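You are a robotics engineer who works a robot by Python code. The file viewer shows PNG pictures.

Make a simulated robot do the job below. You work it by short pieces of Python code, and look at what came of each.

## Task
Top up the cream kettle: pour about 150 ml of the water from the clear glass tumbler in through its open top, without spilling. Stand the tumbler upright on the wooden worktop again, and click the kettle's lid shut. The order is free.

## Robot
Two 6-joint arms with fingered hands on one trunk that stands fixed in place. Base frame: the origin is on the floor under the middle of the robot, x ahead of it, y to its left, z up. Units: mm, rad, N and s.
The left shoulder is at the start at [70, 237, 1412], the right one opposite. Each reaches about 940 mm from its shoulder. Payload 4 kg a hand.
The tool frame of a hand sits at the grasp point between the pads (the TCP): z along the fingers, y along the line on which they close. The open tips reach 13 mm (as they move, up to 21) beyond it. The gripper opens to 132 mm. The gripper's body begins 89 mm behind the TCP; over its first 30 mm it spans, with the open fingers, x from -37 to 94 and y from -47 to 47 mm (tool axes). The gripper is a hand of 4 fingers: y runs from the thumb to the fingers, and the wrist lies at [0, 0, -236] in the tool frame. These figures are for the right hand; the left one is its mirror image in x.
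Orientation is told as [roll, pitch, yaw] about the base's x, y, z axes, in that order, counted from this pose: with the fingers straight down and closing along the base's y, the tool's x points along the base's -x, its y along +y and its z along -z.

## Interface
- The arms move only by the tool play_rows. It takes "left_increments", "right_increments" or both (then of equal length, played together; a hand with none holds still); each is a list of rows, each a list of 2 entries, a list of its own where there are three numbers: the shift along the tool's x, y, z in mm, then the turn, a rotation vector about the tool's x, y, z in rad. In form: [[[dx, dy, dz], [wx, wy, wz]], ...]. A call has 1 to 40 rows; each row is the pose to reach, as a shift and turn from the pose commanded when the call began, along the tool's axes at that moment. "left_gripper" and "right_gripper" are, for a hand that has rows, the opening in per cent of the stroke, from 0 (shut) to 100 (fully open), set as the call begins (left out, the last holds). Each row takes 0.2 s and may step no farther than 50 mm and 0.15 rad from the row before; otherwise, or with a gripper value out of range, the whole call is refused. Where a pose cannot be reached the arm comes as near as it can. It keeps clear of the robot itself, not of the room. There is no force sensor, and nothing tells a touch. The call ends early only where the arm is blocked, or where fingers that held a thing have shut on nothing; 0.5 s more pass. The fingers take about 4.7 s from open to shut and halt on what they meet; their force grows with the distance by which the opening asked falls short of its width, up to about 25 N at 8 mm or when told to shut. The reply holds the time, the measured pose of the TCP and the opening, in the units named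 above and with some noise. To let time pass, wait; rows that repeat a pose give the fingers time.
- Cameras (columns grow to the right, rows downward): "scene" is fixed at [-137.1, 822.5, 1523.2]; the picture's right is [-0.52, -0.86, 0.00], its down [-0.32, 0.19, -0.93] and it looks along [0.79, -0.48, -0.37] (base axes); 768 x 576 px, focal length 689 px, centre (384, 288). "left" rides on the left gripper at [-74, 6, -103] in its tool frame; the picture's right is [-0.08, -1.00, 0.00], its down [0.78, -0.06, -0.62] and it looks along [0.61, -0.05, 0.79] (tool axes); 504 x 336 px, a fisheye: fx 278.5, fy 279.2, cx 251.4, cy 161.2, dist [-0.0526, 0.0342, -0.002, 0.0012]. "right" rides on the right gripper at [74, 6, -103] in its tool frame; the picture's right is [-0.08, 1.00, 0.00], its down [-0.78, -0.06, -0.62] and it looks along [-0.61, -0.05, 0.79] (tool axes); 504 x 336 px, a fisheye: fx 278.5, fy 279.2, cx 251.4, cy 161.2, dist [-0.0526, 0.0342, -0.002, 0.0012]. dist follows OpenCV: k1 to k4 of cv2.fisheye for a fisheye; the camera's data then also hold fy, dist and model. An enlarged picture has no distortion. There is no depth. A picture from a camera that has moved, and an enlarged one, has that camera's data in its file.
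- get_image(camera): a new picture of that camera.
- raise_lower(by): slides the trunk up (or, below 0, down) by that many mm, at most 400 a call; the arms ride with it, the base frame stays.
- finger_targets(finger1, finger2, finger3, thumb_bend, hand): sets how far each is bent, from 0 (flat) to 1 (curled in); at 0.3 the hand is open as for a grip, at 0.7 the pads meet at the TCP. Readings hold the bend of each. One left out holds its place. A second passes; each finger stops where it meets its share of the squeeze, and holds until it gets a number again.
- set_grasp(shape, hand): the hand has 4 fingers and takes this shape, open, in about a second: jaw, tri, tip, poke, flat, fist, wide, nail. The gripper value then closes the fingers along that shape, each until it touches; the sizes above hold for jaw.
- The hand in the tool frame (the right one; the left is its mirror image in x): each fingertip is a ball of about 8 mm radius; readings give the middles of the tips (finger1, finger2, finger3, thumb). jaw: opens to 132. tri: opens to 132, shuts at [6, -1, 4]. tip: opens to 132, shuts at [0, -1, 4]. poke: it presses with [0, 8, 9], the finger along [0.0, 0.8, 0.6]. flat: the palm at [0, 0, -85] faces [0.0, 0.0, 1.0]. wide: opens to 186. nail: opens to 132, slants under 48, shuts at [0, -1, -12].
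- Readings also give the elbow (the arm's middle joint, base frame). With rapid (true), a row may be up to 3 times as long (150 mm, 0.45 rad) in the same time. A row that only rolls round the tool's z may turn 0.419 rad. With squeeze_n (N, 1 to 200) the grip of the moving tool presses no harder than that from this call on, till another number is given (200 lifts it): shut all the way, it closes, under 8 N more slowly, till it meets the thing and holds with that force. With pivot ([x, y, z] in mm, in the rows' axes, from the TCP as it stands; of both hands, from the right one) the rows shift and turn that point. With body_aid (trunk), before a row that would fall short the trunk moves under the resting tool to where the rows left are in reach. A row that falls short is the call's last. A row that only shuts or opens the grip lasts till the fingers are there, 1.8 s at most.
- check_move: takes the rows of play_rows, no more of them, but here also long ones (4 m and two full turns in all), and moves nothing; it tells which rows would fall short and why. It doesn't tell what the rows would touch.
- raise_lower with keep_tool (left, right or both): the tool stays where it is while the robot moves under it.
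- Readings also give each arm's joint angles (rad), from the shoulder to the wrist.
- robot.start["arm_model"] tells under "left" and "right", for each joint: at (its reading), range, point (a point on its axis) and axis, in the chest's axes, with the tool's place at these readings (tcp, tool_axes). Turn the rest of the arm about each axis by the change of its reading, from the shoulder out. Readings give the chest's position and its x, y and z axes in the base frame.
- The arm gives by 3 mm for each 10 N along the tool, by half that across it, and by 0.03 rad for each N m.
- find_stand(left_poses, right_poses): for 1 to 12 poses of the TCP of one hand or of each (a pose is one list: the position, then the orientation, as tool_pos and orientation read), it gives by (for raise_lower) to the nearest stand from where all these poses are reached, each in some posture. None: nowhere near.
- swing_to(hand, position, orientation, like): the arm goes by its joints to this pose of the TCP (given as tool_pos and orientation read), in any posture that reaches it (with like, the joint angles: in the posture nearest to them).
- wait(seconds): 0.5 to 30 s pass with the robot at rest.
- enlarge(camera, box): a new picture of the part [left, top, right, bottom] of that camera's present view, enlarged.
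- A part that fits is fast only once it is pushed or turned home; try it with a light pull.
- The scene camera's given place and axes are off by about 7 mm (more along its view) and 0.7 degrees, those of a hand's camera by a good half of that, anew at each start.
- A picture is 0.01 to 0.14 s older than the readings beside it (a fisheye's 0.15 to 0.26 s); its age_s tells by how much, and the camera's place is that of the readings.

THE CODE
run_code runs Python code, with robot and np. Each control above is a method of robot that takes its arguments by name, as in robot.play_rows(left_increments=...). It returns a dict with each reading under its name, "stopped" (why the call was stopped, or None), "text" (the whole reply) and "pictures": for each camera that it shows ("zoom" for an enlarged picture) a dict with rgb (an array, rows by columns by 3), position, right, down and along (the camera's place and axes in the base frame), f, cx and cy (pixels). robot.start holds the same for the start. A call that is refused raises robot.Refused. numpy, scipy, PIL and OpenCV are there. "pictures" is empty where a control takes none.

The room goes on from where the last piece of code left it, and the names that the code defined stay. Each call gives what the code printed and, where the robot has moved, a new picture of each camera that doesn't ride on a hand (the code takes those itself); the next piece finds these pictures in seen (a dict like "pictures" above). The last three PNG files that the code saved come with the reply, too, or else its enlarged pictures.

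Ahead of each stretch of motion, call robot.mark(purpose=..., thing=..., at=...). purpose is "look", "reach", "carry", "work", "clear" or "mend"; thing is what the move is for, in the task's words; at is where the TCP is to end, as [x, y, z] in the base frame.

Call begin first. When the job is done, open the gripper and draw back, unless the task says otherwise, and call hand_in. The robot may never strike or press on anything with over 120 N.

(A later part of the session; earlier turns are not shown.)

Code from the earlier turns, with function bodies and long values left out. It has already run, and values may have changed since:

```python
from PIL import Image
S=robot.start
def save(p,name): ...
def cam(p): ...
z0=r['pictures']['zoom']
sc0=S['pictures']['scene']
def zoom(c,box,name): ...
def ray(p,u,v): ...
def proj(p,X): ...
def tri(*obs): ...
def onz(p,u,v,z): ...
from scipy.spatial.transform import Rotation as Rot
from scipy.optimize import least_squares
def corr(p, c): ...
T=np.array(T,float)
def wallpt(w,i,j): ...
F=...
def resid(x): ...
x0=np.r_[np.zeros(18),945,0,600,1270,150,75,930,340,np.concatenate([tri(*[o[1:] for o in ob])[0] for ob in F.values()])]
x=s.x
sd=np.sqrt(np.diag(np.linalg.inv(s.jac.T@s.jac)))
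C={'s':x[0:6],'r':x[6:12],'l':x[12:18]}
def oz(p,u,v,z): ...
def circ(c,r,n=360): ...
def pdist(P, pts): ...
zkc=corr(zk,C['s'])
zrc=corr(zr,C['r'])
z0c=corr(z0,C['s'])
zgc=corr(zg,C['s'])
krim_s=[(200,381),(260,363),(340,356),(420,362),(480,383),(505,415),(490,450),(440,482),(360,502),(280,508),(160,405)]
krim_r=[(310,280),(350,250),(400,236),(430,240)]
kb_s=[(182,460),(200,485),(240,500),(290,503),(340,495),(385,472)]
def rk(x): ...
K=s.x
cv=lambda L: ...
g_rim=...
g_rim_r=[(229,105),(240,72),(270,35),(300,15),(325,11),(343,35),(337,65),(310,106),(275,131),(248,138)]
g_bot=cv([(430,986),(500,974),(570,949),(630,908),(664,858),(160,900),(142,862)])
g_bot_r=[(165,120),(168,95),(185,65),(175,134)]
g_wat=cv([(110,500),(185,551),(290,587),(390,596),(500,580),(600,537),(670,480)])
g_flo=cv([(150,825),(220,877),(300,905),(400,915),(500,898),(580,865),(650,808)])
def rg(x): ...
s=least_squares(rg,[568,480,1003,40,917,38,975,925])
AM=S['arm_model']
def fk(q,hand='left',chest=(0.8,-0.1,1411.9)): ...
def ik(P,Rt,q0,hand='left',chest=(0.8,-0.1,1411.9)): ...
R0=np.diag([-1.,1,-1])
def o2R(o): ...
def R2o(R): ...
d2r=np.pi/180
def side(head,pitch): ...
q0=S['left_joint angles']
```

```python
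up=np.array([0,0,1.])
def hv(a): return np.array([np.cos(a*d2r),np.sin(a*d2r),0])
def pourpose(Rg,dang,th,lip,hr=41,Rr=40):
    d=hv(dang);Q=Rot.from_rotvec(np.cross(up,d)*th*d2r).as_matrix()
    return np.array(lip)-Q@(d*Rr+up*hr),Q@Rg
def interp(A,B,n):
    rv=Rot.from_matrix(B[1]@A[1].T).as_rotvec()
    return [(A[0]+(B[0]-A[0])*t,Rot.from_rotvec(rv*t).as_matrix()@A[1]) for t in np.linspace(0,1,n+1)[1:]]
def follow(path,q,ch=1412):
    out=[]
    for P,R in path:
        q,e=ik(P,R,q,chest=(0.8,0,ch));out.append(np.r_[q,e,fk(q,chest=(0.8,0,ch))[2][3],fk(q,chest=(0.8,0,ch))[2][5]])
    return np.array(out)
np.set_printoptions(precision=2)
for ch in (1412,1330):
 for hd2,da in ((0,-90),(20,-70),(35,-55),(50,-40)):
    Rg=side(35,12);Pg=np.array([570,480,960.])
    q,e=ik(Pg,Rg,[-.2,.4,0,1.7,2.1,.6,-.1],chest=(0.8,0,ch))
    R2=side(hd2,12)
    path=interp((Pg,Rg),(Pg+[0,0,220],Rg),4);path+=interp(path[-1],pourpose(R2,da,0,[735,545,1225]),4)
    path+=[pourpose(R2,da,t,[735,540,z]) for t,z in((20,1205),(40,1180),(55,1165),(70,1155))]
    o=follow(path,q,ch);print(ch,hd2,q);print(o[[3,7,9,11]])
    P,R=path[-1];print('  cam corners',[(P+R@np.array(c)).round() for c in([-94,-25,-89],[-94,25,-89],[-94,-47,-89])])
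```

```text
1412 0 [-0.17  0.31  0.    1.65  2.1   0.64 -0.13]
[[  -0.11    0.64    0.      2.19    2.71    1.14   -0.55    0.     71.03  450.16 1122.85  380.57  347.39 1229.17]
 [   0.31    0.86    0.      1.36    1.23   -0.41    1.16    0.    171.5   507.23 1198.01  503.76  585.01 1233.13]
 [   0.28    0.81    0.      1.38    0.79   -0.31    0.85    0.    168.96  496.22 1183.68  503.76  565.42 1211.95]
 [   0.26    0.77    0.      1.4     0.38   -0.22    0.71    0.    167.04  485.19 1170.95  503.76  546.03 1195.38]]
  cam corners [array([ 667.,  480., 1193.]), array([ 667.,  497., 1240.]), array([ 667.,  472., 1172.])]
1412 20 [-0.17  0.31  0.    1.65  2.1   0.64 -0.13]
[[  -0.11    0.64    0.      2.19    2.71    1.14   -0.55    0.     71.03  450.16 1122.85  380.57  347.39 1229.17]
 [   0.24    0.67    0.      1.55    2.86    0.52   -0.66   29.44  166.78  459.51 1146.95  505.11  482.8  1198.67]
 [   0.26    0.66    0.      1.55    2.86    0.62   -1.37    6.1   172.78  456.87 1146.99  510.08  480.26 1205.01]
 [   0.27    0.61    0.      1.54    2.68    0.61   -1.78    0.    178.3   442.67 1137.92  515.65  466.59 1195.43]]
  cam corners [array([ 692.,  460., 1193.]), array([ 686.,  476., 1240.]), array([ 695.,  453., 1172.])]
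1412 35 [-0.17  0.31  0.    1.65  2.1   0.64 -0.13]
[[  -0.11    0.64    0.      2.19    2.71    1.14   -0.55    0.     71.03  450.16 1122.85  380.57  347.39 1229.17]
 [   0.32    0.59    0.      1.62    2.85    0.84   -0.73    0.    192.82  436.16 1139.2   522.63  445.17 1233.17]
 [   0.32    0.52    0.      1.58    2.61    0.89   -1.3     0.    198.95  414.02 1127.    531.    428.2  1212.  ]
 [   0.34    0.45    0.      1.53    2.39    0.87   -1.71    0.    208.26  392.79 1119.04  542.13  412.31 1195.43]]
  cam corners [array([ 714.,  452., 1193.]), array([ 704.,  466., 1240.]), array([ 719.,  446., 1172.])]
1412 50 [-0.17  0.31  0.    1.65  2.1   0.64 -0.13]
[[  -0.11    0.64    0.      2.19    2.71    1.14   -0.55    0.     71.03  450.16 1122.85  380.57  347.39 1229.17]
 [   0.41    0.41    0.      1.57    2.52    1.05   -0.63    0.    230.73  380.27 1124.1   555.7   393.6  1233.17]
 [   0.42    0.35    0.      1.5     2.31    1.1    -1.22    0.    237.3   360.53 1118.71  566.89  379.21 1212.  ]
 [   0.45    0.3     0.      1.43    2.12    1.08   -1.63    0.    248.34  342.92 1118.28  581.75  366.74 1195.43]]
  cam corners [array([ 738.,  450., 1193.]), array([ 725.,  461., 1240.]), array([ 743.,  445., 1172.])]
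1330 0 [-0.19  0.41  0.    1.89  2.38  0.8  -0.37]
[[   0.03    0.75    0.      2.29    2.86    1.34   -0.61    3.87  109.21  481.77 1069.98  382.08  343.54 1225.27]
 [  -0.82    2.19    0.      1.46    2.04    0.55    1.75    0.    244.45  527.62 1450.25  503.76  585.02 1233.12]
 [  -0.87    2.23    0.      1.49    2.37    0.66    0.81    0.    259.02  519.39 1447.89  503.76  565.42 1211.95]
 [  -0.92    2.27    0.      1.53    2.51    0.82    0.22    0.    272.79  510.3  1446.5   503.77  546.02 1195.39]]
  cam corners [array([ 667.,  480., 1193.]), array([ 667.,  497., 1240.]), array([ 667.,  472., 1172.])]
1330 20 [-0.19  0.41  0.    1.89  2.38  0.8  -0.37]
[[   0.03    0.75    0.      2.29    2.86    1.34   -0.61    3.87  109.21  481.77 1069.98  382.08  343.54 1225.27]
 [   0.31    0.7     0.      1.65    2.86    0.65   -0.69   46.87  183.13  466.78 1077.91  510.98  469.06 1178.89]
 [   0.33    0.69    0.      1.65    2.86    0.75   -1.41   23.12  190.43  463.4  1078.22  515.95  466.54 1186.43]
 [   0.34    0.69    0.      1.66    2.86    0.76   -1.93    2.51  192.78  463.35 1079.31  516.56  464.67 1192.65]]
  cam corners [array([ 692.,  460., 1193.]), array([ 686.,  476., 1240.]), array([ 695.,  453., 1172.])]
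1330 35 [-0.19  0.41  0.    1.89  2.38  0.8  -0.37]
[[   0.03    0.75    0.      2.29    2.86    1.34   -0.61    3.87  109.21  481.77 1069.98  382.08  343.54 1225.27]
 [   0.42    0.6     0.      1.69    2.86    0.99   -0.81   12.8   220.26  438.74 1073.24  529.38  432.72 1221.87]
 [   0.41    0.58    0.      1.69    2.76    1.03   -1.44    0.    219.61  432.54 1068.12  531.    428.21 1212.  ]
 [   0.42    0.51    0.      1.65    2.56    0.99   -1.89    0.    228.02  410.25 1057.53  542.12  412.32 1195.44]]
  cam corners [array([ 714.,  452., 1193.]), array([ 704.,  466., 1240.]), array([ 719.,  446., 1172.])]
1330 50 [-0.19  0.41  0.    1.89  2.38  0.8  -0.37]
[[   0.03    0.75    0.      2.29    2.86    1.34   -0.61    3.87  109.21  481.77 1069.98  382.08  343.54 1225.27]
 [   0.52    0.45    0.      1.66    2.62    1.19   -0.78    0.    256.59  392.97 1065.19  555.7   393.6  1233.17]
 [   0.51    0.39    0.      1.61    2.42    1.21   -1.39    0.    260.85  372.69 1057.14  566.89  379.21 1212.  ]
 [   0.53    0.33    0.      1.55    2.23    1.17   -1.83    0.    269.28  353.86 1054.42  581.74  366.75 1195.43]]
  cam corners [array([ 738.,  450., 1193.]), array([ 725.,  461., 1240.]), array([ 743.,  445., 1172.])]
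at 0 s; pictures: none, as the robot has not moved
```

```python
def handpts(half=47):
    L=[]
    for xx in(-23,0,23):
        for y,z in((half,12),(half+10,-5),(half+16,-20),(half+13,-50),(45,-70),(32,-90)): L.append((xx,y,z,12))
    for y,z in((half,12),(half+10,-5),(half+16,-20),(half+13,-50),(45,-70),(32,-90)): L.append((0,-y,z,13))
    for xx in(-25,0,25):
        for y in(-32,0,32):
            for z in(-104,-125): L.append((xx,y,z,15))
    for xx in(-84,-60):
        for y in(-15,6,27):
            for z in(-99,-125): L.append((xx,y,z,12))
    for z in(-170,-200,-236): L.append((0,0,z,52))
    return np.array(L,float)
def sd_lid(X):
    r=np.hypot(X[:,0]-730,X[:,2]-1188)-60;t=np.abs(X[:,1]-475)-14
    return np.hypot(np.maximum(np.maximum(r,X[:,2]-1233),0),np.maximum(t,0))
def sd_kettle(X):
    rr=60+np.clip(1123-X[:,2],0,200)*0.13
    a=np.hypot(np.maximum(np.hypot(X[:,0]-734.5,X[:,1]-529)-rr,0),np.maximum(X[:,2]-1124,0))
    b=np.hypot(np.maximum(np.hypot(X[:,0]-739,X[:,1]-592)-18,0),np.maximum(np.abs(X[:,2]-1108)-16,0))
    return np.minimum(a,b)
def sd_mw(X):
    u=np.array([346,-50.]);u/=np.linalg.norm(u);n=np.array([-u[1],u[0]]);Y=X[:,:2]-[361,744]
    a=Y@u;b=Y@n
    return np.sqrt(np.maximum(np.maximum(-30-a,a-355),0)**2+np.maximum(-b,0)**2+np.maximum(X[:,2]-1180,0)**2)
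def glasspts(P,Q,hr=41):
    pts=np.concatenate([circ([0,0,hr-h],40-h*.04,24) for h in np.linspace(0,89,10)]);return P+pts@Q.T
H=handpts()
for pitch,ch in((12,1330),(20,1412),(20,1350)):
  q,e=ik(np.array([570,480,961.]),side(35,pitch),[-.2,.4,0,1.9,-.8,-.8,2.7],chest=(0.8,0,ch));print('pitch',pitch,ch,q,e)
  for hd,da in((0,-90),(-15,-105),(-15,-90),(-10,-70),(0,-60),(-15,-60),(0,-45),(10,-35),(0,-30)):
    R2=side(hd,pitch);res=[];path=[]
    for t,z in((0,1225),(20,1205),(40,1180),(55,1165),(70,1158)):
        P,R=pourpose(R2,da,t,np.array([734.5,529,z])-hv(da)*15);X=P+H[:,:3]@R.T;path.append((P,R))
        res.append([(f(X)-H[:,3]).min() for f in(sd_lid,sd_kettle,sd_mw)]+[f(glasspts(P,R@R2.T)).min() for f in(sd_lid,sd_kettle)])
    o=follow(path,[.3,.8,0,1.5,0,-.6,2.3],ch)
    print(hd,da,'lid,ket,mw,g-lid,g-ket',np.min(res,0).round(),'q567',o[0,4:8],o[2,4:8],o[4,4:8],'wrist',o[0,-3:].round(),o[4,-3:].round())
```

```text
pitch 12 1330 [-0.19  0.41  0.    1.9  -0.76 -0.8   2.77] 3.5616989458154902e-12
0 -90 lid,ket,mw,g-lid,g-ket [  5. -13.  21.  55.   0.] q567 [ 1.1  -0.53  1.39  0.  ] [ 0.75 -0.45  1.    0.  ] [ 0.44 -0.39  0.75  0.  ] wrist [ 503.  584. 1233.] [ 503.  550. 1198.]
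-15 -105 lid,ket,mw,g-lid,g-ket [ 23. -13.  17.  51.   0.] q567 [ 1.66 -0.76  0.7   0.  ] [ 1.57 -0.58  0.1   0.  ] [ 1.56 -0.42 -0.38  0.  ] wrist [ 525.  642. 1233.] [ 517.  609. 1198.]
-15 -90 lid,ket,mw,g-lid,g-ket [15. -6. 19. 55.  0.] q567 [ 1.71 -0.73  0.72  0.  ] [ 1.26 -0.7   0.48  0.  ] [ 0.83 -0.69  0.36  0.  ] wrist [ 511.  644. 1233.] [ 511.  570. 1255.]
-10 -70 lid,ket,mw,g-lid,g-ket [ 9. -2. 23. 48.  0.] q567 [ 1.62 -0.56  0.94  0.  ] [ 0.95 -0.9   0.9   0.  ] [ 0.47 -1.19  0.64  0.  ] wrist [ 488.  621. 1233.] [ 526.  517. 1307.]
0 -60 lid,ket,mw,g-lid,g-ket [ 2. -2. 35. 42.  0.] q567 [ 1.06 -0.44  1.58  0.  ] [ 0.67 -0.98  1.22  0.  ] [ 0.24 -1.32  0.79  0.  ] wrist [ 476.  577. 1233.] [ 531.  481. 1307.]
-15 -60 lid,ket,mw,g-lid,g-ket [14.  2. 28. 42.  0.] q567 [ 1.82 -0.62  0.76  0.  ] [ 1.01 -1.14  0.86  0.  ] [ 0.41 -1.53  0.59  0.  ] wrist [ 484.  636. 1233.] [ 554.  514. 1352.]
0 -45 lid,ket,mw,g-lid,g-ket [ 3.  2. 47. 31.  0.] q567 [ 0.98 -0.4   1.73  0.  ] [ 0.69 -1.22  1.27  0.  ] [ 0.13 -1.67  0.79  0.  ] wrist [ 464.  568. 1233.] [ 564.  468. 1352.]
10 -35 lid,ket,mw,g-lid,g-ket [-7.  2. 63. 23.  0.] q567 [ 0.43 -0.57  2.24  0.  ] [ 0.46 -1.36  1.44  0.  ] [-0.06 -1.75  0.89  0.  ] wrist [ 462.  520. 1233.] [ 578.  439. 1352.]
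0 -30 lid,ket,mw,g-lid,g-ket [-8.  9. 63. 19.  0.] q567 [ 0.87 -0.37  1.89  0.  ] [ 0.72 -1.42  1.34  0.  ] [ 0.09 -1.9   0.87  0.  ] wrist [ 456.  557. 1233.] [ 599.  474. 1387.]
pitch 20 1412 [-0.16  0.35  0.    1.73 -0.7  -0.73  2.75] 9.64436576586394e-13
0 -90 lid,ket,mw,g-lid,g-ket [-10. -12.  23.  55.   0.] q567 [ 1.08 -0.6   1.3   0.  ] [ 0.51 -0.5   1.11  0.  ] [ 0.02 -0.41  1.    0.  ] wrist [ 512.  584. 1265.] [ 512.  520. 1209.]
-15 -105 lid,ket,mw,g-lid,g-ket [  6. -12.  22.  51.   0.] q567 [ 1.54 -0.82  0.67  0.  ] [ 1.33 -0.52  0.23  0.  ] [ 1.21 -0.29 -0.15  0.  ] wrist [ 534.  640. 1265.] [ 518.  578. 1209.]
-15 -90 lid,ket,mw,g-lid,g-ket [-1. -6. 21. 55.  0.] q567 [ 1.59 -0.79  0.69  0.  ] [ 1.01 -0.7   0.59  0.  ] [ 0.49 -0.66  0.54  0.  ] wrist [ 520.  642. 1265.] [ 520.  540. 1263.]
-10 -70 lid,ket,mw,g-lid,g-ket [-5. -3. 25. 48.  0.] q567 [ 1.5  -0.65  0.92  0.  ] [ 0.74 -0.95  0.94  0.  ] [ 0.21 -1.17  0.7   0.  ] wrist [ 497.  619. 1265.] [ 544.  491. 1314.]
0 -60 lid,ket,mw,g-lid,g-ket [-7. -3. 37. 42.  0.] q567 [ 1.06 -0.54  1.45  0.  ] [ 0.49 -1.04  1.21  0.  ] [-0.   -1.29  0.83  0.  ] wrist [ 485.  577. 1265.] [ 553.  458. 1314.]
-15 -60 lid,ket,mw,g-lid,g-ket [ 7.  1. 29. 42.  0.] q567 [ 1.66 -0.71  0.76  0.  ] [ 0.82 -1.16  0.88  0.  ] [ 0.19 -1.48  0.62  0.  ] wrist [ 492.  634. 1265.] [ 576.  489. 1357.]
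0 -45 lid,ket,mw,g-lid,g-ket [ 3.  1. 49. 31.  0.] q567 [ 1.02 -0.51  1.55  0.  ] [ 0.52 -1.27  1.24  0.  ] [-0.06 -1.61  0.82  0.  ] wrist [ 473.  568. 1265.] [ 592.  450. 1357.]
10 -35 lid,ket,mw,g-lid,g-ket [-7.  1. 65. 23.  0.] q567 [ 0.52 -0.62  2.03  0.  ] [ 0.32 -1.39  1.41  0.  ] [-0.22 -1.69  0.94  0.  ] wrist [ 471.  522. 1265.] [ 608.  426. 1357.]
0 -30 lid,ket,mw,g-lid,g-ket [-8.  8. 64. 19.  0.] q567 [ 0.95 -0.49  1.65  0.  ] [ 0.58 -1.45  1.3   0.  ] [-0.05 -1.83  0.89  0.  ] wrist [ 465.  557. 1265.] [ 630.  461. 1390.]
pitch 20 1350 [-0.17  0.43  0.    1.9  -0.55 -0.88  2.64] 4.617842462304735e-13
0 -90 lid,ket,mw,g-lid,g-ket [-10. -12.  23.  55.   0.] q567 [ 1.05 -0.71  1.4   0.  ] [ 0.55 -0.62  1.14  0.  ] [ 0.14 -0.53  0.95  0.  ] wrist [ 512.  584. 1265.] [ 512.  520. 1209.]
-15 -105 lid,ket,mw,g-lid,g-ket [  6. -12.  22.  51.   0.] q567 [ 1.47 -0.89  0.82  0.  ] [ 1.22 -0.61  0.41  0.  ] [ 1.02 -0.38  0.12  0.  ] wrist [ 534.  640. 1265.] [ 518.  578. 1209.]
-15 -90 lid,ket,mw,g-lid,g-ket [-1. -6. 21. 55.  0.] q567 [ 1.52 -0.86  0.84  0.  ] [ 0.99 -0.81  0.66  0.  ] [ 0.54 -0.79  0.54  0.  ] wrist [ 520.  642. 1265.] [ 520.  540. 1263.]
-10 -70 lid,ket,mw,g-lid,g-ket [-5. -3. 25. 48.  0.] q567 [ 1.45 -0.72  1.06  0.  ] [ 0.77 -1.07  0.95  0.  ] [ 0.25 -1.29  0.66  0.  ] wrist [ 497.  619. 1265.] [ 544.  491. 1314.]
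0 -60 lid,ket,mw,g-lid,g-ket [-7. -3. 37. 42.  0.] q567 [ 1.06 -0.63  1.55  0.  ] [ 0.54 -1.16  1.2   0.  ] [ 0.03 -1.41  0.78  0.  ] wrist [ 485.  577. 1265.] [ 553.  458. 1314.]
-15 -60 lid,ket,mw,g-lid,g-ket [ 7.  1. 29. 42.  0.] q567 [ 1.61 -0.77  0.91  0.  ] [ 0.82 -1.29  0.89  0.  ] [ 0.2  -1.59  0.58  0.  ] wrist [ 492.  634. 1265.] [ 576.  489. 1357.]
0 -45 lid,ket,mw,g-lid,g-ket [ 3.  1. 49. 31.  0.] q567 [ 1.03 -0.6   1.64  0.  ] [ 0.55 -1.4   1.22  0.  ] [-0.06 -1.72  0.76  0.  ] wrist [ 473.  568. 1265.] [ 592.  450. 1357.]
10 -35 lid,ket,mw,g-lid,g-ket [-7.  1. 65. 23.  0.] q567 [ 0.6  -0.72  2.06  0.  ] [ 0.35 -1.52  1.37  0.  ] [-0.23 -1.79  0.87  0.  ] wrist [ 471.  522. 1265.] [ 608.  426. 1357.]
0 -30 lid,ket,mw,g-lid,g-ket [-8.  8. 64. 19.  0.] q567 [ 0.98 -0.57  1.75  0.  ] [ 0.59 -1.58  1.28  0.  ] [-0.09 -1.92  0.83  0.  ] wrist [ 465.  557. 1265.] [ 630.  461. 1390.]
at 0 s; pictures: none, as the robot has not moved
```

```python
scc=corr(sc0,C['s'])
b=oz(scc,500,308,917);print('faucet base',b)
o,d=ray(scc,540,146);print('faucet top',o+d*(b[1]-o[1])/d[1])
Rg=side(35,10)
for PL in ([450,405,1230.],[470,420,1220.]):
    PL=np.array(PL)
    qL,e=ik(PL,Rg,[-.2,.4,0,2.2,-.4,-1.2,2.7]);print(qL,e)
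    for t in np.linspace(0,1,11):
        p,R,pts=fk(np.array(q0)*(1-t)+qL*t);print(round(t,1),p.round(),'z',R[:,2],'cam',(-R[:,0]),'elb',pts[3].round(),'wr',pts[5].round())
Pg=np.array([570,480,961.])
print(follow(interp((PL-[0,0,80],Rg),(Pg-110*Rg[:,2],Rg),3)+[(Pg,Rg),(Pg+[0,0,100],Rg),(Pg+[0,0,220],Rg)],qL,1332))
```

```text
faucet base [874.78 -70.21 917.  ]
faucet top [ 797.93  -70.21 1270.91]
[-0.32  0.25  0.    2.51 -0.8  -1.1   2.39] 30.35919744315976
0.0 [ 369.  422. 1413.] z [ 0. -0. -1.] cam [1. 0. 0.] elb [  39.  518. 1634.] wr [ 368.  423. 1650.]
0.1 [ 420.  365. 1361.] z [ 0.15 -0.29 -0.95] cam [0.95 0.3  0.05] elb [  66.  556. 1576.] wr [ 386.  434. 1584.]
0.2 [ 460.  303. 1334.] z [ 0.27 -0.56 -0.78] cam [ 0.81  0.57 -0.13] elb [  86.  582. 1511.] wr [ 396.  435. 1520.]
0.3 [ 491.  249. 1333.] z [ 0.39 -0.75 -0.53] cam [ 0.58  0.65 -0.49] elb [  99.  594. 1440.] wr [ 398.  427. 1458.]
0.4 [ 515.  217. 1348.] z [ 0.52 -0.83 -0.23] cam [ 0.3   0.42 -0.85] elb [ 103.  592. 1367.] wr [ 393.  412. 1402.]
0.5 [ 536.  211. 1369.] z [ 0.65 -0.76  0.07] cam [ 0.04 -0.05 -1.  ] elb [  99.  576. 1296.] wr [ 382.  391. 1353.]
0.6 [ 550.  234. 1381.] z [ 0.78 -0.56  0.29] cam [-0.13 -0.6  -0.79] elb [  87.  546. 1230.] wr [ 366.  365. 1312.]
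0.7 [ 555.  277. 1375.] z [ 0.88 -0.26  0.4 ] cam [-0.16 -0.95 -0.27] elb [  67.  505. 1173.] wr [ 347.  338. 1281.]
0.8 [ 546.  330. 1344.] z [0.93 0.08 0.36] cam [-0.06 -0.93  0.36] elb [  43.  453. 1126.] wr [ 326.  311. 1259.]
0.9 [ 518.  378. 1288.] z [0.9  0.39 0.18] cam [ 0.06 -0.54  0.84] elb [  16.  392. 1092.] wr [ 304.  285. 1245.]
1.0 [ 468.  407. 1215.] z [ 0.78  0.62 -0.1 ] cam [0.08 0.05 1.  ] elb [ -11.  325. 1073.] wr [ 283.  261. 1238.]
[-0.31  0.49  0.    2.51 -0.64 -1.24  2.51] 11.40118570736261
0.0 [ 369.  422. 1413.] z [ 0. -0. -1.] cam [1. 0. 0.] elb [  39.  518. 1634.] wr [ 368.  423. 1650.]
0.1 [ 421.  364. 1366.] z [ 0.15 -0.28 -0.95] cam [0.94 0.32 0.06] elb [  64.  552. 1584.] wr [ 385.  431. 1590.]
0.2 [ 463.  303. 1344.] z [ 0.29 -0.55 -0.79] cam [ 0.78  0.61 -0.13] elb [  83.  577. 1527.] wr [ 394.  432. 1530.]
0.3 [ 495.  252. 1346.] z [ 0.42 -0.73 -0.54] cam [ 0.54  0.68 -0.5 ] elb [  96.  591. 1466.] wr [ 397.  426. 1473.]
0.4 [ 522.  224. 1362.] z [ 0.55 -0.8  -0.25] cam [ 0.24  0.43 -0.87] elb [ 102.  595. 1402.] wr [ 393.  413. 1421.]
0.5 [ 544.  223. 1382.] z [ 0.68 -0.73  0.03] cam [-0.02 -0.06 -1.  ] elb [ 100.  587. 1338.] wr [ 383.  396. 1374.]
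0.6 [ 560.  248. 1391.] z [ 0.81 -0.54  0.24] cam [-0.18 -0.61 -0.77] elb [  92.  569. 1277.] wr [ 369.  375. 1334.]
0.7 [ 566.  293. 1381.] z [ 0.91 -0.25  0.33] cam [-0.18 -0.96 -0.23] elb [  76.  541. 1221.] wr [ 351.  352. 1302.]
0.8 [ 557.  346. 1346.] z [0.95 0.07 0.29] cam [-0.05 -0.92  0.4 ] elb [  55.  504. 1172.] wr [ 331.  329. 1277.]
0.9 [ 528.  393. 1288.] z [0.92 0.37 0.12] cam [ 0.09 -0.51  0.86] elb [  31.  458. 1132.] wr [ 310.  306. 1260.]
1.0 [ 477.  422. 1214.] z [ 0.8   0.58 -0.15] cam [0.12 0.08 0.99] elb [   4.  406. 1102.] wr [ 288.  284. 1249.]
[[  -0.4     0.43    0.      2.44   -0.7    -1.11    2.58    0.    -26.66  386.9  1020.22  283.02  285.79 1127.71]
 [  -0.43    0.33    0.      2.31   -0.82   -0.94    2.66    0.    -43.78  351.43 1011.07  286.77  285.08 1074.41]
 [  -0.44    0.25    0.      2.16   -0.96   -0.81    2.78    0.    -49.71  325.09 1004.95  290.52  284.37 1021.12]
 [  -0.19    0.39    0.      1.87   -0.84   -0.77    2.83    0.     37.32  374.   1001.49  379.26  346.5  1002.02]
 [  -0.16    0.55    0.      2.11   -0.57   -1.      2.65    0.     53.88  423.56 1025.43  379.26  346.5  1102.01]
 [   0.      0.78    0.      2.29   -0.29   -1.31    2.57    0.    102.42  488.39 1077.43  379.26  346.5  1222.01]]
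at 0 s; pictures: none, as the robot has not moved
```

```python
PL=np.array([465,406,1165.]);qL,e=ik(PL,Rg,[-.2,.4,0,2.2,-.4,-1.2,2.7]);print(qL,e)
def show(r):
    global last
    last=r
    print({k:r[k] for k in('stopped','t','left_tool_pos','left_orientation','left_opening','left_bend','left_fingertips','left_joint angles','chest position') if k in r})
robot.mark(purpose='reach',thing='clear glass tumbler',at=[570,480,961])
r=robot.swing_to(hand='left',position=PL.tolist(),orientation=R2o(Rg).tolist(),like=qL.tolist());show(r)
L1=robot.get_image(camera='left')['pictures']['left'];save(L1,'L1.png');print(cam(L1))
```

```text
[-0.42  0.33  0.    2.46 -0.74 -1.06  2.51] 4.2371584697781696e-12
Traceback (most recent call last):
  File "code13", line 8, in <module>
    r=robot.swing_to(hand='left',position=PL.tolist(),orientation=R2o(Rg).tolist(),like=qL.tolist());show(r)
Refused: it found no way there; nothing moved
at 0 s; pictures: scene
```

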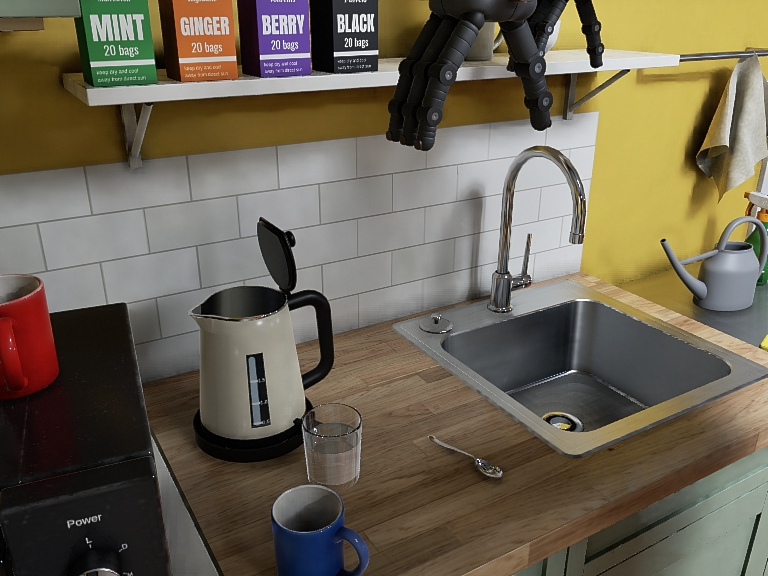

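```python
pl=lambda P,R:list(map(float,np.r_[P,R2o(R)]))
r=robot.find_stand(left_poses=[pl(PL,Rg)]);print(r['text'])
r=robot.find_stand(left_poses=[pl(Pg,Rg),pl(Pg-110*Rg[:,2],Rg)]);print(r['text'])
P0=np.array(S['left_tool_pos'])
def dev(qa,qb):
    ps=np.array([fk(np.array(qa)*(1-t)+qb*t)[0] for t in np.linspace(0,1,21)]);a,b=ps[0],ps[-1]
    t=np.clip((ps-a)@(b-a)/((b-a)@(b-a)),0,1);return np.linalg.norm(ps-a-t[:,None]*(b-a),axis=1).max(),ps[:,2].min()-min(a[2],b[2])
print(dev(q0,qL))
res=[]
for X in(460,500,540):
 for Y in(280,340,400):
  for Z in(1150,1230):
   for hd in(15,35,50):
    for pt in(10,30):
        q,e=ik(np.array([X,Y,Z]),side(hd,pt),[-.2,.4,0,2.2,-.4,-1.2,2.7])
        if e<.1: res.append((dev(q0,q),X,Y,Z,hd,pt,q))
res.sort(key=lambda a:a[0][0])
for a in res[:45]:print(np.round(a[0]),a[1:])
```

```text
by: 0.0
by: 0.0
(np.float64(234.79327980069428), np.float64(0.0))
[177.   0.] (540, 280, 1150, 15, 10, array([-0.29, -0.12,  0.  ,  2.34, -0.4 , -0.67,  1.81]))
[182.   0.] (500, 280, 1150, 15, 10, array([-0.42, -0.14,  0.  ,  2.43, -0.39, -0.62,  1.8 ]))
[186.   0.] (460, 280, 1150, 15, 10, array([-0.56, -0.17,  0.  ,  2.51, -0.37, -0.56,  1.78]))
[189.   0.] (540, 280, 1230, 15, 10, array([-0.15, -0.16,  0.  ,  2.49, -0.32, -0.94,  1.65]))
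[191.   0.] (540, 340, 1150, 15, 10, array([-0.3 ,  0.3 ,  0.  ,  2.33, -0.41, -0.77,  2.24]))
[193.   0.] (500, 340, 1150, 15, 10, array([-0.44,  0.36,  0.  ,  2.42, -0.49, -0.77,  2.36]))
[195.   0.] (460, 340, 1150, 15, 10, array([-0.59,  0.44,  0.  ,  2.5 , -0.6 , -0.77,  2.51]))
[196.   0.] (500, 400, 1150, 15, 10, array([-0.54,  0.89,  0.  ,  2.38, -0.59, -0.88,  2.95]))
[196.   0.] (540, 400, 1150, 15, 10, array([-0.37,  0.72,  0.  ,  2.29, -0.45, -0.81,  2.69]))
[200.   0.] (540, 340, 1150, 35, 10, array([-0.19, -0.18,  0.  ,  2.25, -0.89, -0.8 ,  2.18]))
[201.   0.] (540, 400, 1230, 15, 10, array([-0.32,  1.06,  0.  ,  2.44, -0.28, -1.05,  2.86]))
[203.   0.] (540, 340, 1230, 15, 10, array([-0.17,  0.42,  0.  ,  2.48, -0.27, -1.05,  2.18]))
[204.   0.] (540, 340, 1150, 50, 10, array([-0.09, -0.37,  0.  ,  2.12, -1.31, -0.88,  2.38]))
[208.   0.] (500, 340, 1150, 35, 10, array([-0.31, -0.22,  0.  ,  2.35, -0.89, -0.76,  2.16]))
[212.   0.] (540, 340, 1230, 35, 10, array([-0.06, -0.24,  0.  ,  2.39, -0.77, -0.98,  1.9 ]))
[217.   0.] (460, 340, 1150, 35, 10, array([-0.45, -0.26,  0.  ,  2.44, -0.89, -0.69,  2.16]))
[218.   0.] (540, 400, 1150, 35, 10, array([-0.19,  0.18,  0.  ,  2.25, -0.73, -0.97,  2.38]))
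[221.   0.] (540, 280, 1150, 15, 30, array([-0.07, -0.08,  0.  ,  2.41, -0.27, -1.3 ,  1.71]))
[221.   0.] (500, 340, 1230, 35, 10, array([-0.17, -0.3 ,  0.  ,  2.5 , -0.76, -0.93,  1.85]))
[225.   0.] (500, 400, 1150, 35, 10, array([-0.31,  0.22,  0.  ,  2.35, -0.75, -0.98,  2.44]))
[226.   0.] (540, 400, 1150, 50, 10, array([-0.07, -0.07,  0.  ,  2.15, -1.08, -1.05,  2.41]))
[229.   0.] (540, 400, 1150, 15, 30, array([-0.21,  0.91,  0.  ,  2.35,  0.12, -1.17,  2.51]))
[231.   0.] (500, 340, 1150, 15, 30, array([-0.23,  0.52,  0.  ,  2.51, -0.05, -1.32,  2.21]))
[231.   0.] (540, 400, 1230, 35, 10, array([-0.06,  0.23,  0.  ,  2.39, -0.59, -1.2 ,  2.21]))
[231.   0.] (540, 340, 1150, 15, 30, array([-0.1 ,  0.41,  0.  ,  2.4 , -0.04, -1.32,  2.08]))
[232.   0.] (460, 400, 1150, 35, 10, array([-0.45,  0.26,  0.  ,  2.44, -0.79, -0.99,  2.51]))
[233.   0.] (500, 400, 1150, 50, 10, array([-0.18, -0.09,  0.  ,  2.26, -1.08, -1.03,  2.41]))
[235.   0.] (540, 400, 1230, 50, 10, array([ 0.06, -0.09,  0.  ,  2.28, -0.99, -1.18,  2.16]))
[236.   0.] (540, 400, 1230, 15, 30, array([-0.08,  1.21,  0.  ,  2.44,  0.34, -1.28,  2.69]))
[238.   0.] (540, 280, 1230, 15, 30, array([ 0.14, -0.09,  0.  ,  2.5 , -0.28, -1.59,  1.62]))
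[239.   0.] (500, 400, 1230, 35, 10, array([-0.17,  0.3 ,  0.  ,  2.5 , -0.6 , -1.23,  2.27]))
[240.   0.] (540, 340, 1150, 35, 30, array([ 0.01, -0.1 ,  0.  ,  2.33, -0.59, -1.37,  1.95]))
[241.   0.] (460, 400, 1150, 50, 10, array([-0.31, -0.11,  0.  ,  2.35, -1.09, -1.  ,  2.42]))
[242.   0.] (500, 340, 1150, 35, 30, array([-0.1 , -0.12,  0.  ,  2.44, -0.59, -1.36,  1.92]))
[244.   0.] (500, 400, 1230, 50, 10, array([-0.05, -0.12,  0.  ,  2.4 , -0.98, -1.17,  2.13]))
[244.   0.] (540, 340, 1150, 50, 30, array([ 0.09, -0.3 ,  0.  ,  2.21, -0.95, -1.35,  2.07]))
[246.   0.] (500, 340, 1150, 50, 30, array([-0.02, -0.37,  0.  ,  2.33, -0.97, -1.3 ,  2.01]))
[247.   0.] (540, 340, 1230, 15, 30, array([ 0.11,  0.5 ,  0.  ,  2.49,  0.08, -1.59,  2.1 ]))
[250.   0.] (540, 400, 1150, 35, 30, array([-0.01,  0.31,  0.  ,  2.32, -0.33, -1.47,  2.21]))
[251.   0.] (500, 400, 1150, 35, 30, array([-0.12,  0.39,  0.  ,  2.43, -0.31, -1.5 ,  2.29]))
[254.   0.] (460, 400, 1230, 50, 10, array([-0.16, -0.15,  0.  ,  2.51, -0.99, -1.14,  2.12]))
[255.   0.] (540, 340, 1230, 35, 30, array([ 0.2 , -0.11,  0.  ,  2.41, -0.6 , -1.6 ,  1.79]))
[255.   0.] (540, 340, 1230, 50, 30, array([ 0.26, -0.34,  0.  ,  2.28, -0.99, -1.5 ,  1.87]))
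[258.   0.] (500, 400, 1150, 50, 30, array([-0.  ,  0.05,  0.  ,  2.34, -0.69, -1.54,  2.18]))
[258.   0.] (540, 400, 1150, 50, 30, array([ 0.1 ,  0.04,  0.  ,  2.22, -0.7 , -1.52,  2.19]))
at 0 s; pictures: scene
```

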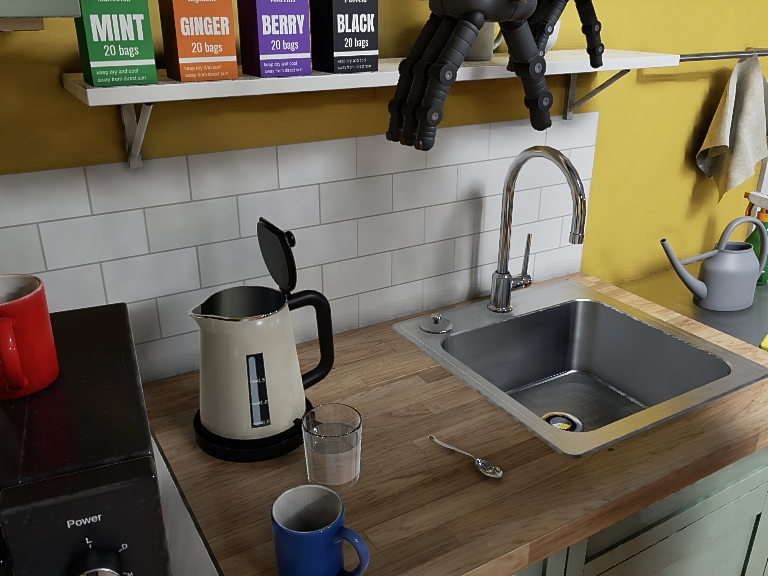

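```python
robot.mark(purpose='reach',thing='clear glass tumbler',at=[570,480,961])
for PL,hd,pt in (([485,395,1165.],20,0),([495,395,1160.],14,0),([510,380,1160.],10,-5)):
    PL=np.array(PL);RL=side(hd,pt);qL,e=ik(PL,RL,[-.2,.4,0,2.2,-.4,-1.2,2.7]);print(PL,qL,e,dev(q0,qL))
    if e>.5: continue
    try:
        r=robot.swing_to(hand='left',position=PL.tolist(),orientation=R2o(RL).tolist(),like=qL.tolist());show(r)
        L1=robot.get_image(camera='left')['pictures']['left'];save(L1,'L1.png');print(cam(L1));break
    except robot.Refused as ex: print(ex)
```

```text
[ 485.  395. 1165.] [-0.54  0.61  0.    2.37 -0.91 -0.78  2.94] 1.7384856509734083e-12 (np.float64(192.13862312755964), np.float64(0.0))
solution.py:74: UserWarning: Gimbal lock detected. Setting third angle to zero since it is not possible to uniquely determine all angles.
it found no way there; nothing moved
[ 495.  395. 1160.] [-0.55  0.7   0.    2.34 -0.88 -0.74  3.  ] 6.59508010140416 (np.float64(180.34749141524972), np.float64(0.0))
[ 510.  380. 1160.] [-0.49  0.6   0.    2.28 -0.97 -0.58  3.  ] 11.486287330728189 (np.float64(159.5060997523343), np.float64(0.0))
at 0 s; pictures: scene
```

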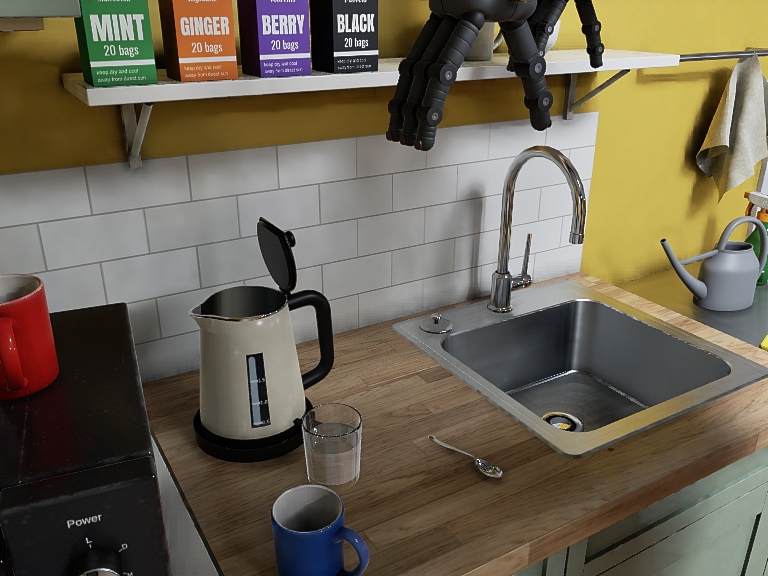

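```python
for PL,hd,pt in (([500,360,1165.],20,2),([510,340,1160.],15,2),([520,320,1160.],12,-4)):
    PL=np.array(PL);RL=side(hd,pt);qL,e=ik(PL,RL,[-.2,.4,0,2.2,-.4,-1.2,2.7]);print(PL,qL,e,dev(q0,qL))
    if e>.5: continue
    try:
        r=robot.swing_to(hand='left',position=PL.tolist(),orientation=R2o(RL).tolist(),like=qL.tolist());show(r)
        L1=robot.get_image(camera='left')['pictures']['left'];save(L1,'L1.png');print(cam(L1));break
    except robot.Refused as ex: print(ex)
```

```text
[ 500.  360. 1165.] [-0.45  0.33  0.    2.38 -0.77 -0.69  2.56] 4.08799951298855e-13 (np.float64(188.63942812322512), np.float64(0.0))
it found no way there; nothing moved
[ 510.  340. 1160.] [-0.44  0.31  0.    2.36 -0.69 -0.6   2.49] 3.71180148167653e-13 (np.float64(175.87379934995747), np.float64(0.0))
it found no way there; nothing moved
[ 520.  320. 1160.] [-0.42  0.22  0.    2.28 -0.87 -0.41  2.59] 5.091538891921836e-13 (np.float64(148.6088229301525), np.float64(0.0))
it found no way there; nothing moved
at 0 s; pictures: scene
```

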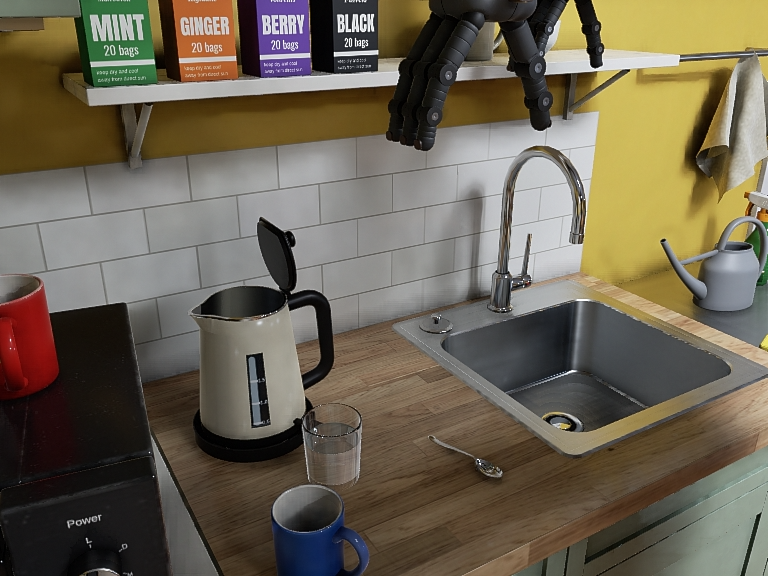

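```python
cur=(np.array(S['left_tool_pos']),o2R(S['left_orientation']))
def rows(path,start=None):
    P,R=start or cur
    return [[(R.T@(p-P)).tolist(),Rot.from_matrix(R.T@r).as_rotvec().tolist()] for p,r in path]
PL=np.array([465,406,1165.]);qL,e=ik(PL,Rg,[-.2,.4,0,2.2,-.4,-1.2,2.7])
path=[fk(np.array(q0)*(1-t)+qL*t)[:2] for t in np.linspace(0,1,31)[1:]]
r=robot.check_move(left_increments=rows(path));print(r['text'])
r=robot.check_move(left_increments=rows(interp(cur,(PL,Rg),14)));print(r['text'])
for ch in(1150,1080,1000):
    q,e=ik(np.array([465,406,1165.]),Rg,[-.5,2.2,0,2.,-.8,-.8,-1],chest=(.8,0,ch));print(ch,q,e)
    R2=side(-12,10)
    pp=[(Pg-110*Rg[:,2],Rg),(Pg,Rg),(Pg+[0,0,220],Rg)];pp+=interp(pp[-1],pourpose(R2,-65,0,[728,543,1240]),3)+[pourpose(R2,-65,t,[728,543,z]) for t,z in((40,1195),(70,1170))]
    print(follow(pp,q,ch))
```

```text
left hand would fall short: row 18, 27, 28, 29, 30 (row 18: joint 2 at its end (1 is at the shoulder); short by 8.0 mm and 4.59 rad; another posture of the arm reaches the last pose; with body_aid the robot looks for a place from which the rows are in reach)
left fingertips at the last pose, as now bent (base frame): [[430.0, 471.0, 1188.0], [427.0, 469.0, 1166.0], [424.0, 467.0, 1143.0], [512.0, 345.0, 1166.0]]
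left hand would fall short: row 4, 5, 6, 7, 8, 9, 10, 11, 12, 13, 14 (row 4: the arm can't take that pose from this posture; short by 21.0 mm and 0.105 rad; another posture of the arm reaches the last pose; with body_aid the robot looks for a place from which the rows are in reach)
left fingertips at the last pose, as now bent (base frame): [[430.0, 471.0, 1188.0], [427.0, 469.0, 1166.0], [424.0, 467.0, 1143.0], [512.0, 345.0, 1166.0]]
1150 [ 0.08  2.57  0.    2.51  0.87 -1.12 -2.54] 52.1987071279834
[[  -0.87    2.57    0.      2.51    0.2    -1.81   -1.86   15.96  320.4   431.67 1320.13  300.7   291.17 1007.8 ]
 [  -0.83    2.43    0.      2.25    0.12   -1.5    -2.02    0.    292.97  469.37 1310.5   379.26  346.52 1002.05]
 [  -0.09    2.3     0.      2.33    0.51   -1.21   -2.63    0.    121.87  504.43 1384.82  379.25  346.52 1222.03]
 [  -0.      1.96    0.      2.14    0.38   -0.89   -3.     11.58  102.06  567.81 1286.93  407.02  422.89 1226.3 ]
 [  -0.09    1.92    0.      1.83    0.25   -0.33   -3.     20.17  112.09  572.63 1271.58  447.64  519.96 1223.5 ]
 [  -0.25    2.06    0.      1.43    0.32    0.31   -3.     17.01  142.68  552.99 1305.36  475.31  621.74 1257.28]
 [  -0.31    2.25    0.      1.38   -0.55    0.37   -2.56    0.    169.19  515.39 1354.99  501.21  589.5  1310.83]
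 [  -0.37    2.45    0.      1.4    -1.13    0.49   -2.23    0.    199.93  464.45 1396.67  533.5   520.25 1339.31]]
1080 [ 0.3   2.57  0.    2.51  0.98 -1.05 -2.72] 29.008012809166875
[[  -0.6     2.57    0.      2.51    0.34   -1.62   -2.     40.69  265.    431.65 1311.55  330.72  291.16 1005.58]
 [  -0.57    2.31    0.      2.32    0.17   -1.42   -2.26    0.    225.98  502.04 1266.62  379.26  346.52 1002.05]
 [   0.05    2.42    0.      2.25    0.7    -1.07   -2.72    0.     87.56  472.97 1350.89  379.25  346.52 1222.03]
 [   0.07    2.14    0.      2.08    0.57   -0.79   -3.     12.55   87.76  538.38 1275.23  406.3   422.03 1223.51]
 [  -0.04    2.06    0.      1.78    0.38   -0.28   -3.     24.66  107.8   553.1  1247.03  447.57  517.61 1215.76]
 [  -0.26    2.17    0.      1.32    0.44    0.41   -3.      3.77  153.21  532.71 1266.94  482.35  626.72 1244.35]
 [  -0.29    2.34    0.      1.26   -0.41    0.51   -2.62    0.    171.99  493.1  1311.1   501.21  589.5  1310.83]
 [  -0.35    2.53    0.      1.26   -0.87    0.6    -2.46    0.    199.19  443.53 1344.84  533.5   520.25 1339.31]]
1000 [ 0.48  2.57  0.    2.49  1.02 -1.   -2.85] 16.224094650503233
[[  -0.14    2.57    0.      2.51    0.67   -1.26   -2.33   43.79  142.37  431.64 1293.86  336.9   291.13 1048.71]
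 [  -0.28    2.24    0.      2.35    0.32   -1.32   -2.5     0.    162.32  517.17 1205.75  379.25  346.52 1002.04]
 [   0.15    2.57    0.      2.13    0.94   -0.89   -2.88    1.15   55.58  431.64 1302.19  378.32  347.91 1221.48]
 [   0.11    2.33    0.      1.98    0.74   -0.67   -3.     17.75   73.38  495.95 1249.52  405.86  419.28 1214.09]
 [  -0.      2.2     0.      1.7     0.52   -0.2    -3.     30.82  102.34  526.56 1210.73  445.16  517.01 1202.76]
 [  -0.27    2.29    0.      1.18    0.41    0.53   -2.84    0.    163.07  506.75 1218.96  483.38  627.72 1240.03]
 [  -0.32    2.45    0.      1.05   -0.24    0.7    -2.69    0.    187.2   463.84 1253.5   501.21  589.5  1310.83]
 [  -0.32    2.57    0.      1.1    -0.66    0.71   -2.67   13.42  195.61  431.64 1275.39  519.65  531.05 1328.24]]
at 0 s; pictures: scene
```

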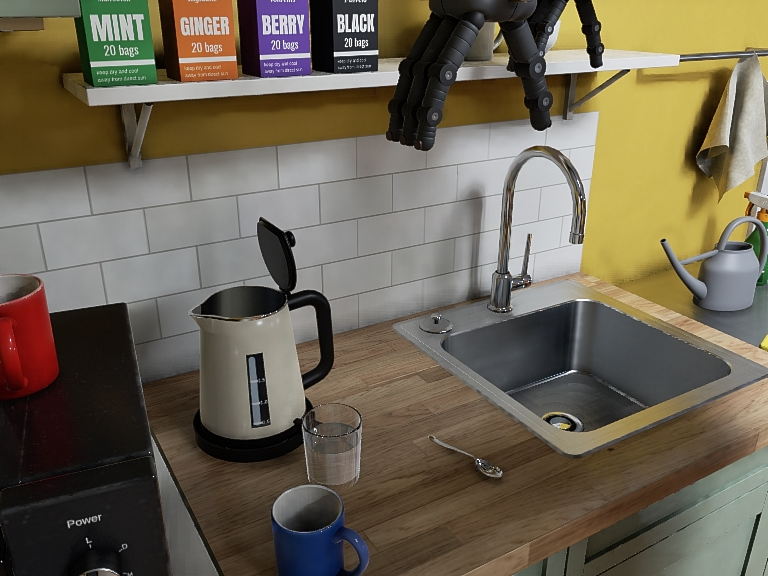

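```python
robot.mark(purpose='reach',thing='clear glass tumbler',at=[570,480,961])
for q7 in (0.8,-0.3,-1.1):
    qa=np.array([-.3,.45,0,2.38,-.75,-.7,q7]);Pa,Ra,pts=fk(qa);print(Pa,Ra[:,2],dev(q0,qa))
    try:
        r=robot.swing_to(hand='left',position=Pa.tolist(),orientation=R2o(Ra).tolist(),like=qa.tolist());show(r);cur=(Pa,Ra);break
    except robot.Refused as ex: print(ex)
```

```text
[ 535.78  364.28 1241.39] [0.95 0.3  0.12] (np.float64(173.25849859979758), np.float64(0.0))
it found no way there; nothing moved
[ 535.76  364.31 1241.41] [0.95 0.3  0.12] (np.float64(173.29004408961964), np.float64(0.0))
it found no way there; nothing moved
[ 535.76  364.31 1241.44] [0.95 0.3  0.12] (np.float64(173.2896539098792), np.float64(0.0))
it found no way there; nothing moved
at 0 s; pictures: scene
```

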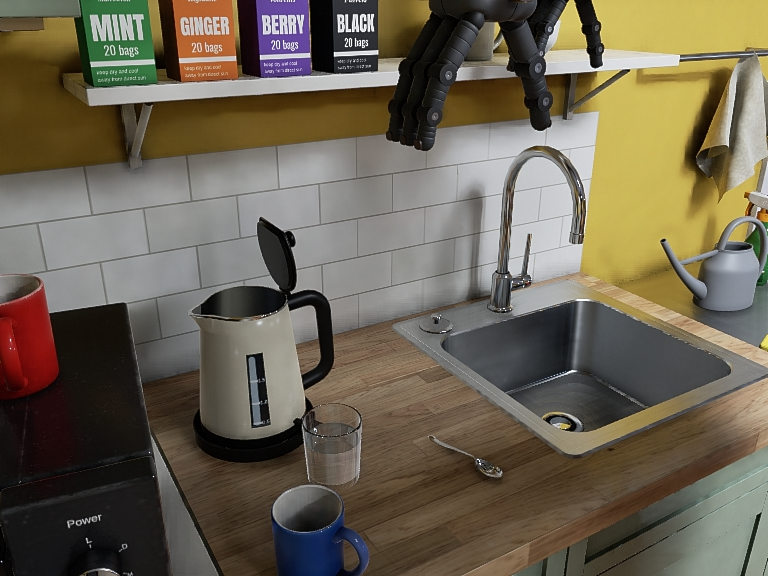

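```python
qr=S['right_joint angles'];pr,Rr_,ptsr=fk(qr,'right')
Ho=handpts(75);Hr=Ho.copy();Hr[:,0]*=-1
XR=np.r_[pr+Hr[:,:3]@Rr_.T,np.linspace(ptsr[3],ptsr[5],8)];RR=np.r_[Hr[:,3],[60]*8]
def clear(qa,qb):
    m=[]
    for t in np.linspace(0,1,21):
        p,R,pts=fk(np.array(qa)*(1-t)+qb*t);X=p+Ho[:,:3]@R.T
        m.append([(np.linalg.norm(X[:,None]-XR[None],axis=2)-Ho[:,3:4]-RR[None]).min()]+[(f(X)-Ho[:,3]).min() for f in(sd_lid,sd_kettle,sd_mw)])
    return np.min(m,0).round()
for qa in ([-.3,.45,0,2.38,-.75,-.7,.8],[-.42,.22,0,2.28,-.87,-.41,2.59],[-.55,.3,0,2.1,-1.4,-.5,2.8],[-.6,.3,0,2.15,-1.4,-.5,2.0],[-.6,.5,0,2.15,-1.8,-.5,2.0],[-.6,.6,0,2.2,-2.4,.5,-1.2],[-.3,1.2,0,2.2,-1.8,.6,-1.2],[0,1.5,0,2.2,-1.5,1.,0]):
    qa=np.array(qa);p,R,pts=fk(qa);print(qa,p.round(),R[:,2],'cam',-R[:,0],np.round(dev(q0,qa)),clear(q0,qa),pts[3].round())
```

```text
[-0.3   0.45  0.    2.38 -0.75 -0.7   0.8 ] [ 536.  364. 1241.] [0.95 0.3  0.12] cam [ 0.32 -0.92 -0.23] [173.   0.] [110. 115. 165. 307.] [   5.  392. 1095.]
[-0.42  0.22  0.    2.28 -0.87 -0.41  2.59] [ 521.  321. 1159.] [0.98 0.21 0.07] cam [-0.07 -0.01  1.  ] [149.   0.] [138. 137. 179. 293.] [ -44.  315. 1080.]
[-0.55  0.3   0.    2.1  -1.4  -0.5   2.8 ] [ 478.  380. 1061.] [0.94 0.34 0.01] cam [ 0.14 -0.4   0.91] [164.   0.] [200. 108. 150. 254.] [ -82.  342. 1104.]
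[-0.6   0.3   0.    2.15 -1.4  -0.5   2.  ] [ 463.  373. 1068.] [0.94 0.33 0.  ] cam [ 0.31 -0.89  0.34] [165.   0.] [200. 119. 156. 261.] [ -97.  342. 1112.]
[-0.6   0.5   0.    2.15 -1.8  -0.5   2.  ] [ 477.  363. 1132.] [0.97 0.14 0.22] cam [ 0.18 -0.97 -0.17] [119.   0.] [213.  98. 139. 259.] [ -81.  408. 1135.]
[-0.6  0.6  0.   2.2 -2.4  0.5 -1.2] [434. 246. 983.] [ 0.76 -0.4  -0.51] cam [0.64 0.36 0.67] [91.  0.] [294. 140. 163. 221.] [ -71.  439. 1150.]
[-0.3  1.2  0.   2.2 -1.8  0.6 -1.2] [ 504.  275. 1116.] [ 0.6  -0.56 -0.58] cam [0.75 0.15 0.64] [51.  0.] [274. 133. 161. 242.] [  62.  570. 1279.]
[ 0.   1.5  0.   2.2 -1.5  1.   0. ] [ 491.  318. 1208.] [ 0.4  -0.42 -0.81] cam [ 0.59  0.8  -0.13] [30.  0.] [222. 172. 236. 258.] [ 102.  594. 1387.]
at 0 s; pictures: none, as the robot has not moved
```

```python
robot.mark(purpose='reach',thing='clear glass tumbler',at=[570,480,961])
for qa in ([-.55,.5,0,2.2,-1.5,-.5,2.7],[-.35,1.0,0,2.2,-1.5,-.3,1.8],[-.2,1.2,0,2.2,-1.5,.5,1.8],[-.2,1.2,0,2.2,-1.5,.5,-.5],[0,1.5,0,2.2,-1.5,1.,-.5]):
    qa=np.array(qa);Pa,Ra,pts=fk(qa);print(qa,Pa,Ra[:,2],dev(q0,qa),clear(q0,qa))
    try:
        r=robot.swing_to(hand='left',position=Pa.tolist(),orientation=R2o(Ra).tolist(),like=qa.tolist());show(r);cur=(Pa,Ra);break
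    except robot.Refused as ex: print(ex)
```

```text
[-0.55  0.5   0.    2.2  -1.5  -0.5   2.7 ] [ 492.88  367.84 1147.9 ] [0.97 0.19 0.18] (np.float64(131.36068223385152), np.float64(0.0)) [189. 120. 167. 271.]
it found no way there; nothing moved
[-0.35  1.    0.    2.2  -1.5  -0.3   1.8 ] [ 560.97  319.37 1264.78] [ 0.92 -0.3   0.24] (np.float64(37.53561682076733), np.float64(-3.590161085863656)) [160. 102. 161. 281.]
it found no way there; nothing moved
[-0.2  1.2  0.   2.2 -1.5  0.5  1.8] [ 524.78  245.96 1192.7 ] [ 0.63 -0.68 -0.38] (np.float64(41.195232099657375), np.float64(0.0)) [198. 133. 185. 279.]
{'stopped': None, 't': 4.9, 'left_tool_pos': [525.4, 246.1, 1192.8], 'left_orientation': [1.035, 0.735, -2.774], 'left_opening': 132.1, 'left_bend': [0.3, 0.3, 0.3, 0.3], 'left_fingertips': [[-23.7, 74.0, 5.4], [0.0, 74.3, 5.2], [23.2, 74.0, 4.9], [0.7, -75.9, 3.9]], 'left_joint angles': [-0.197, 1.199, 0.0, 2.201, -1.503, 0.499, 1.803], 'chest position': [0.9, -0.2, 1411.6]}
at 5 s; pictures: scene
```

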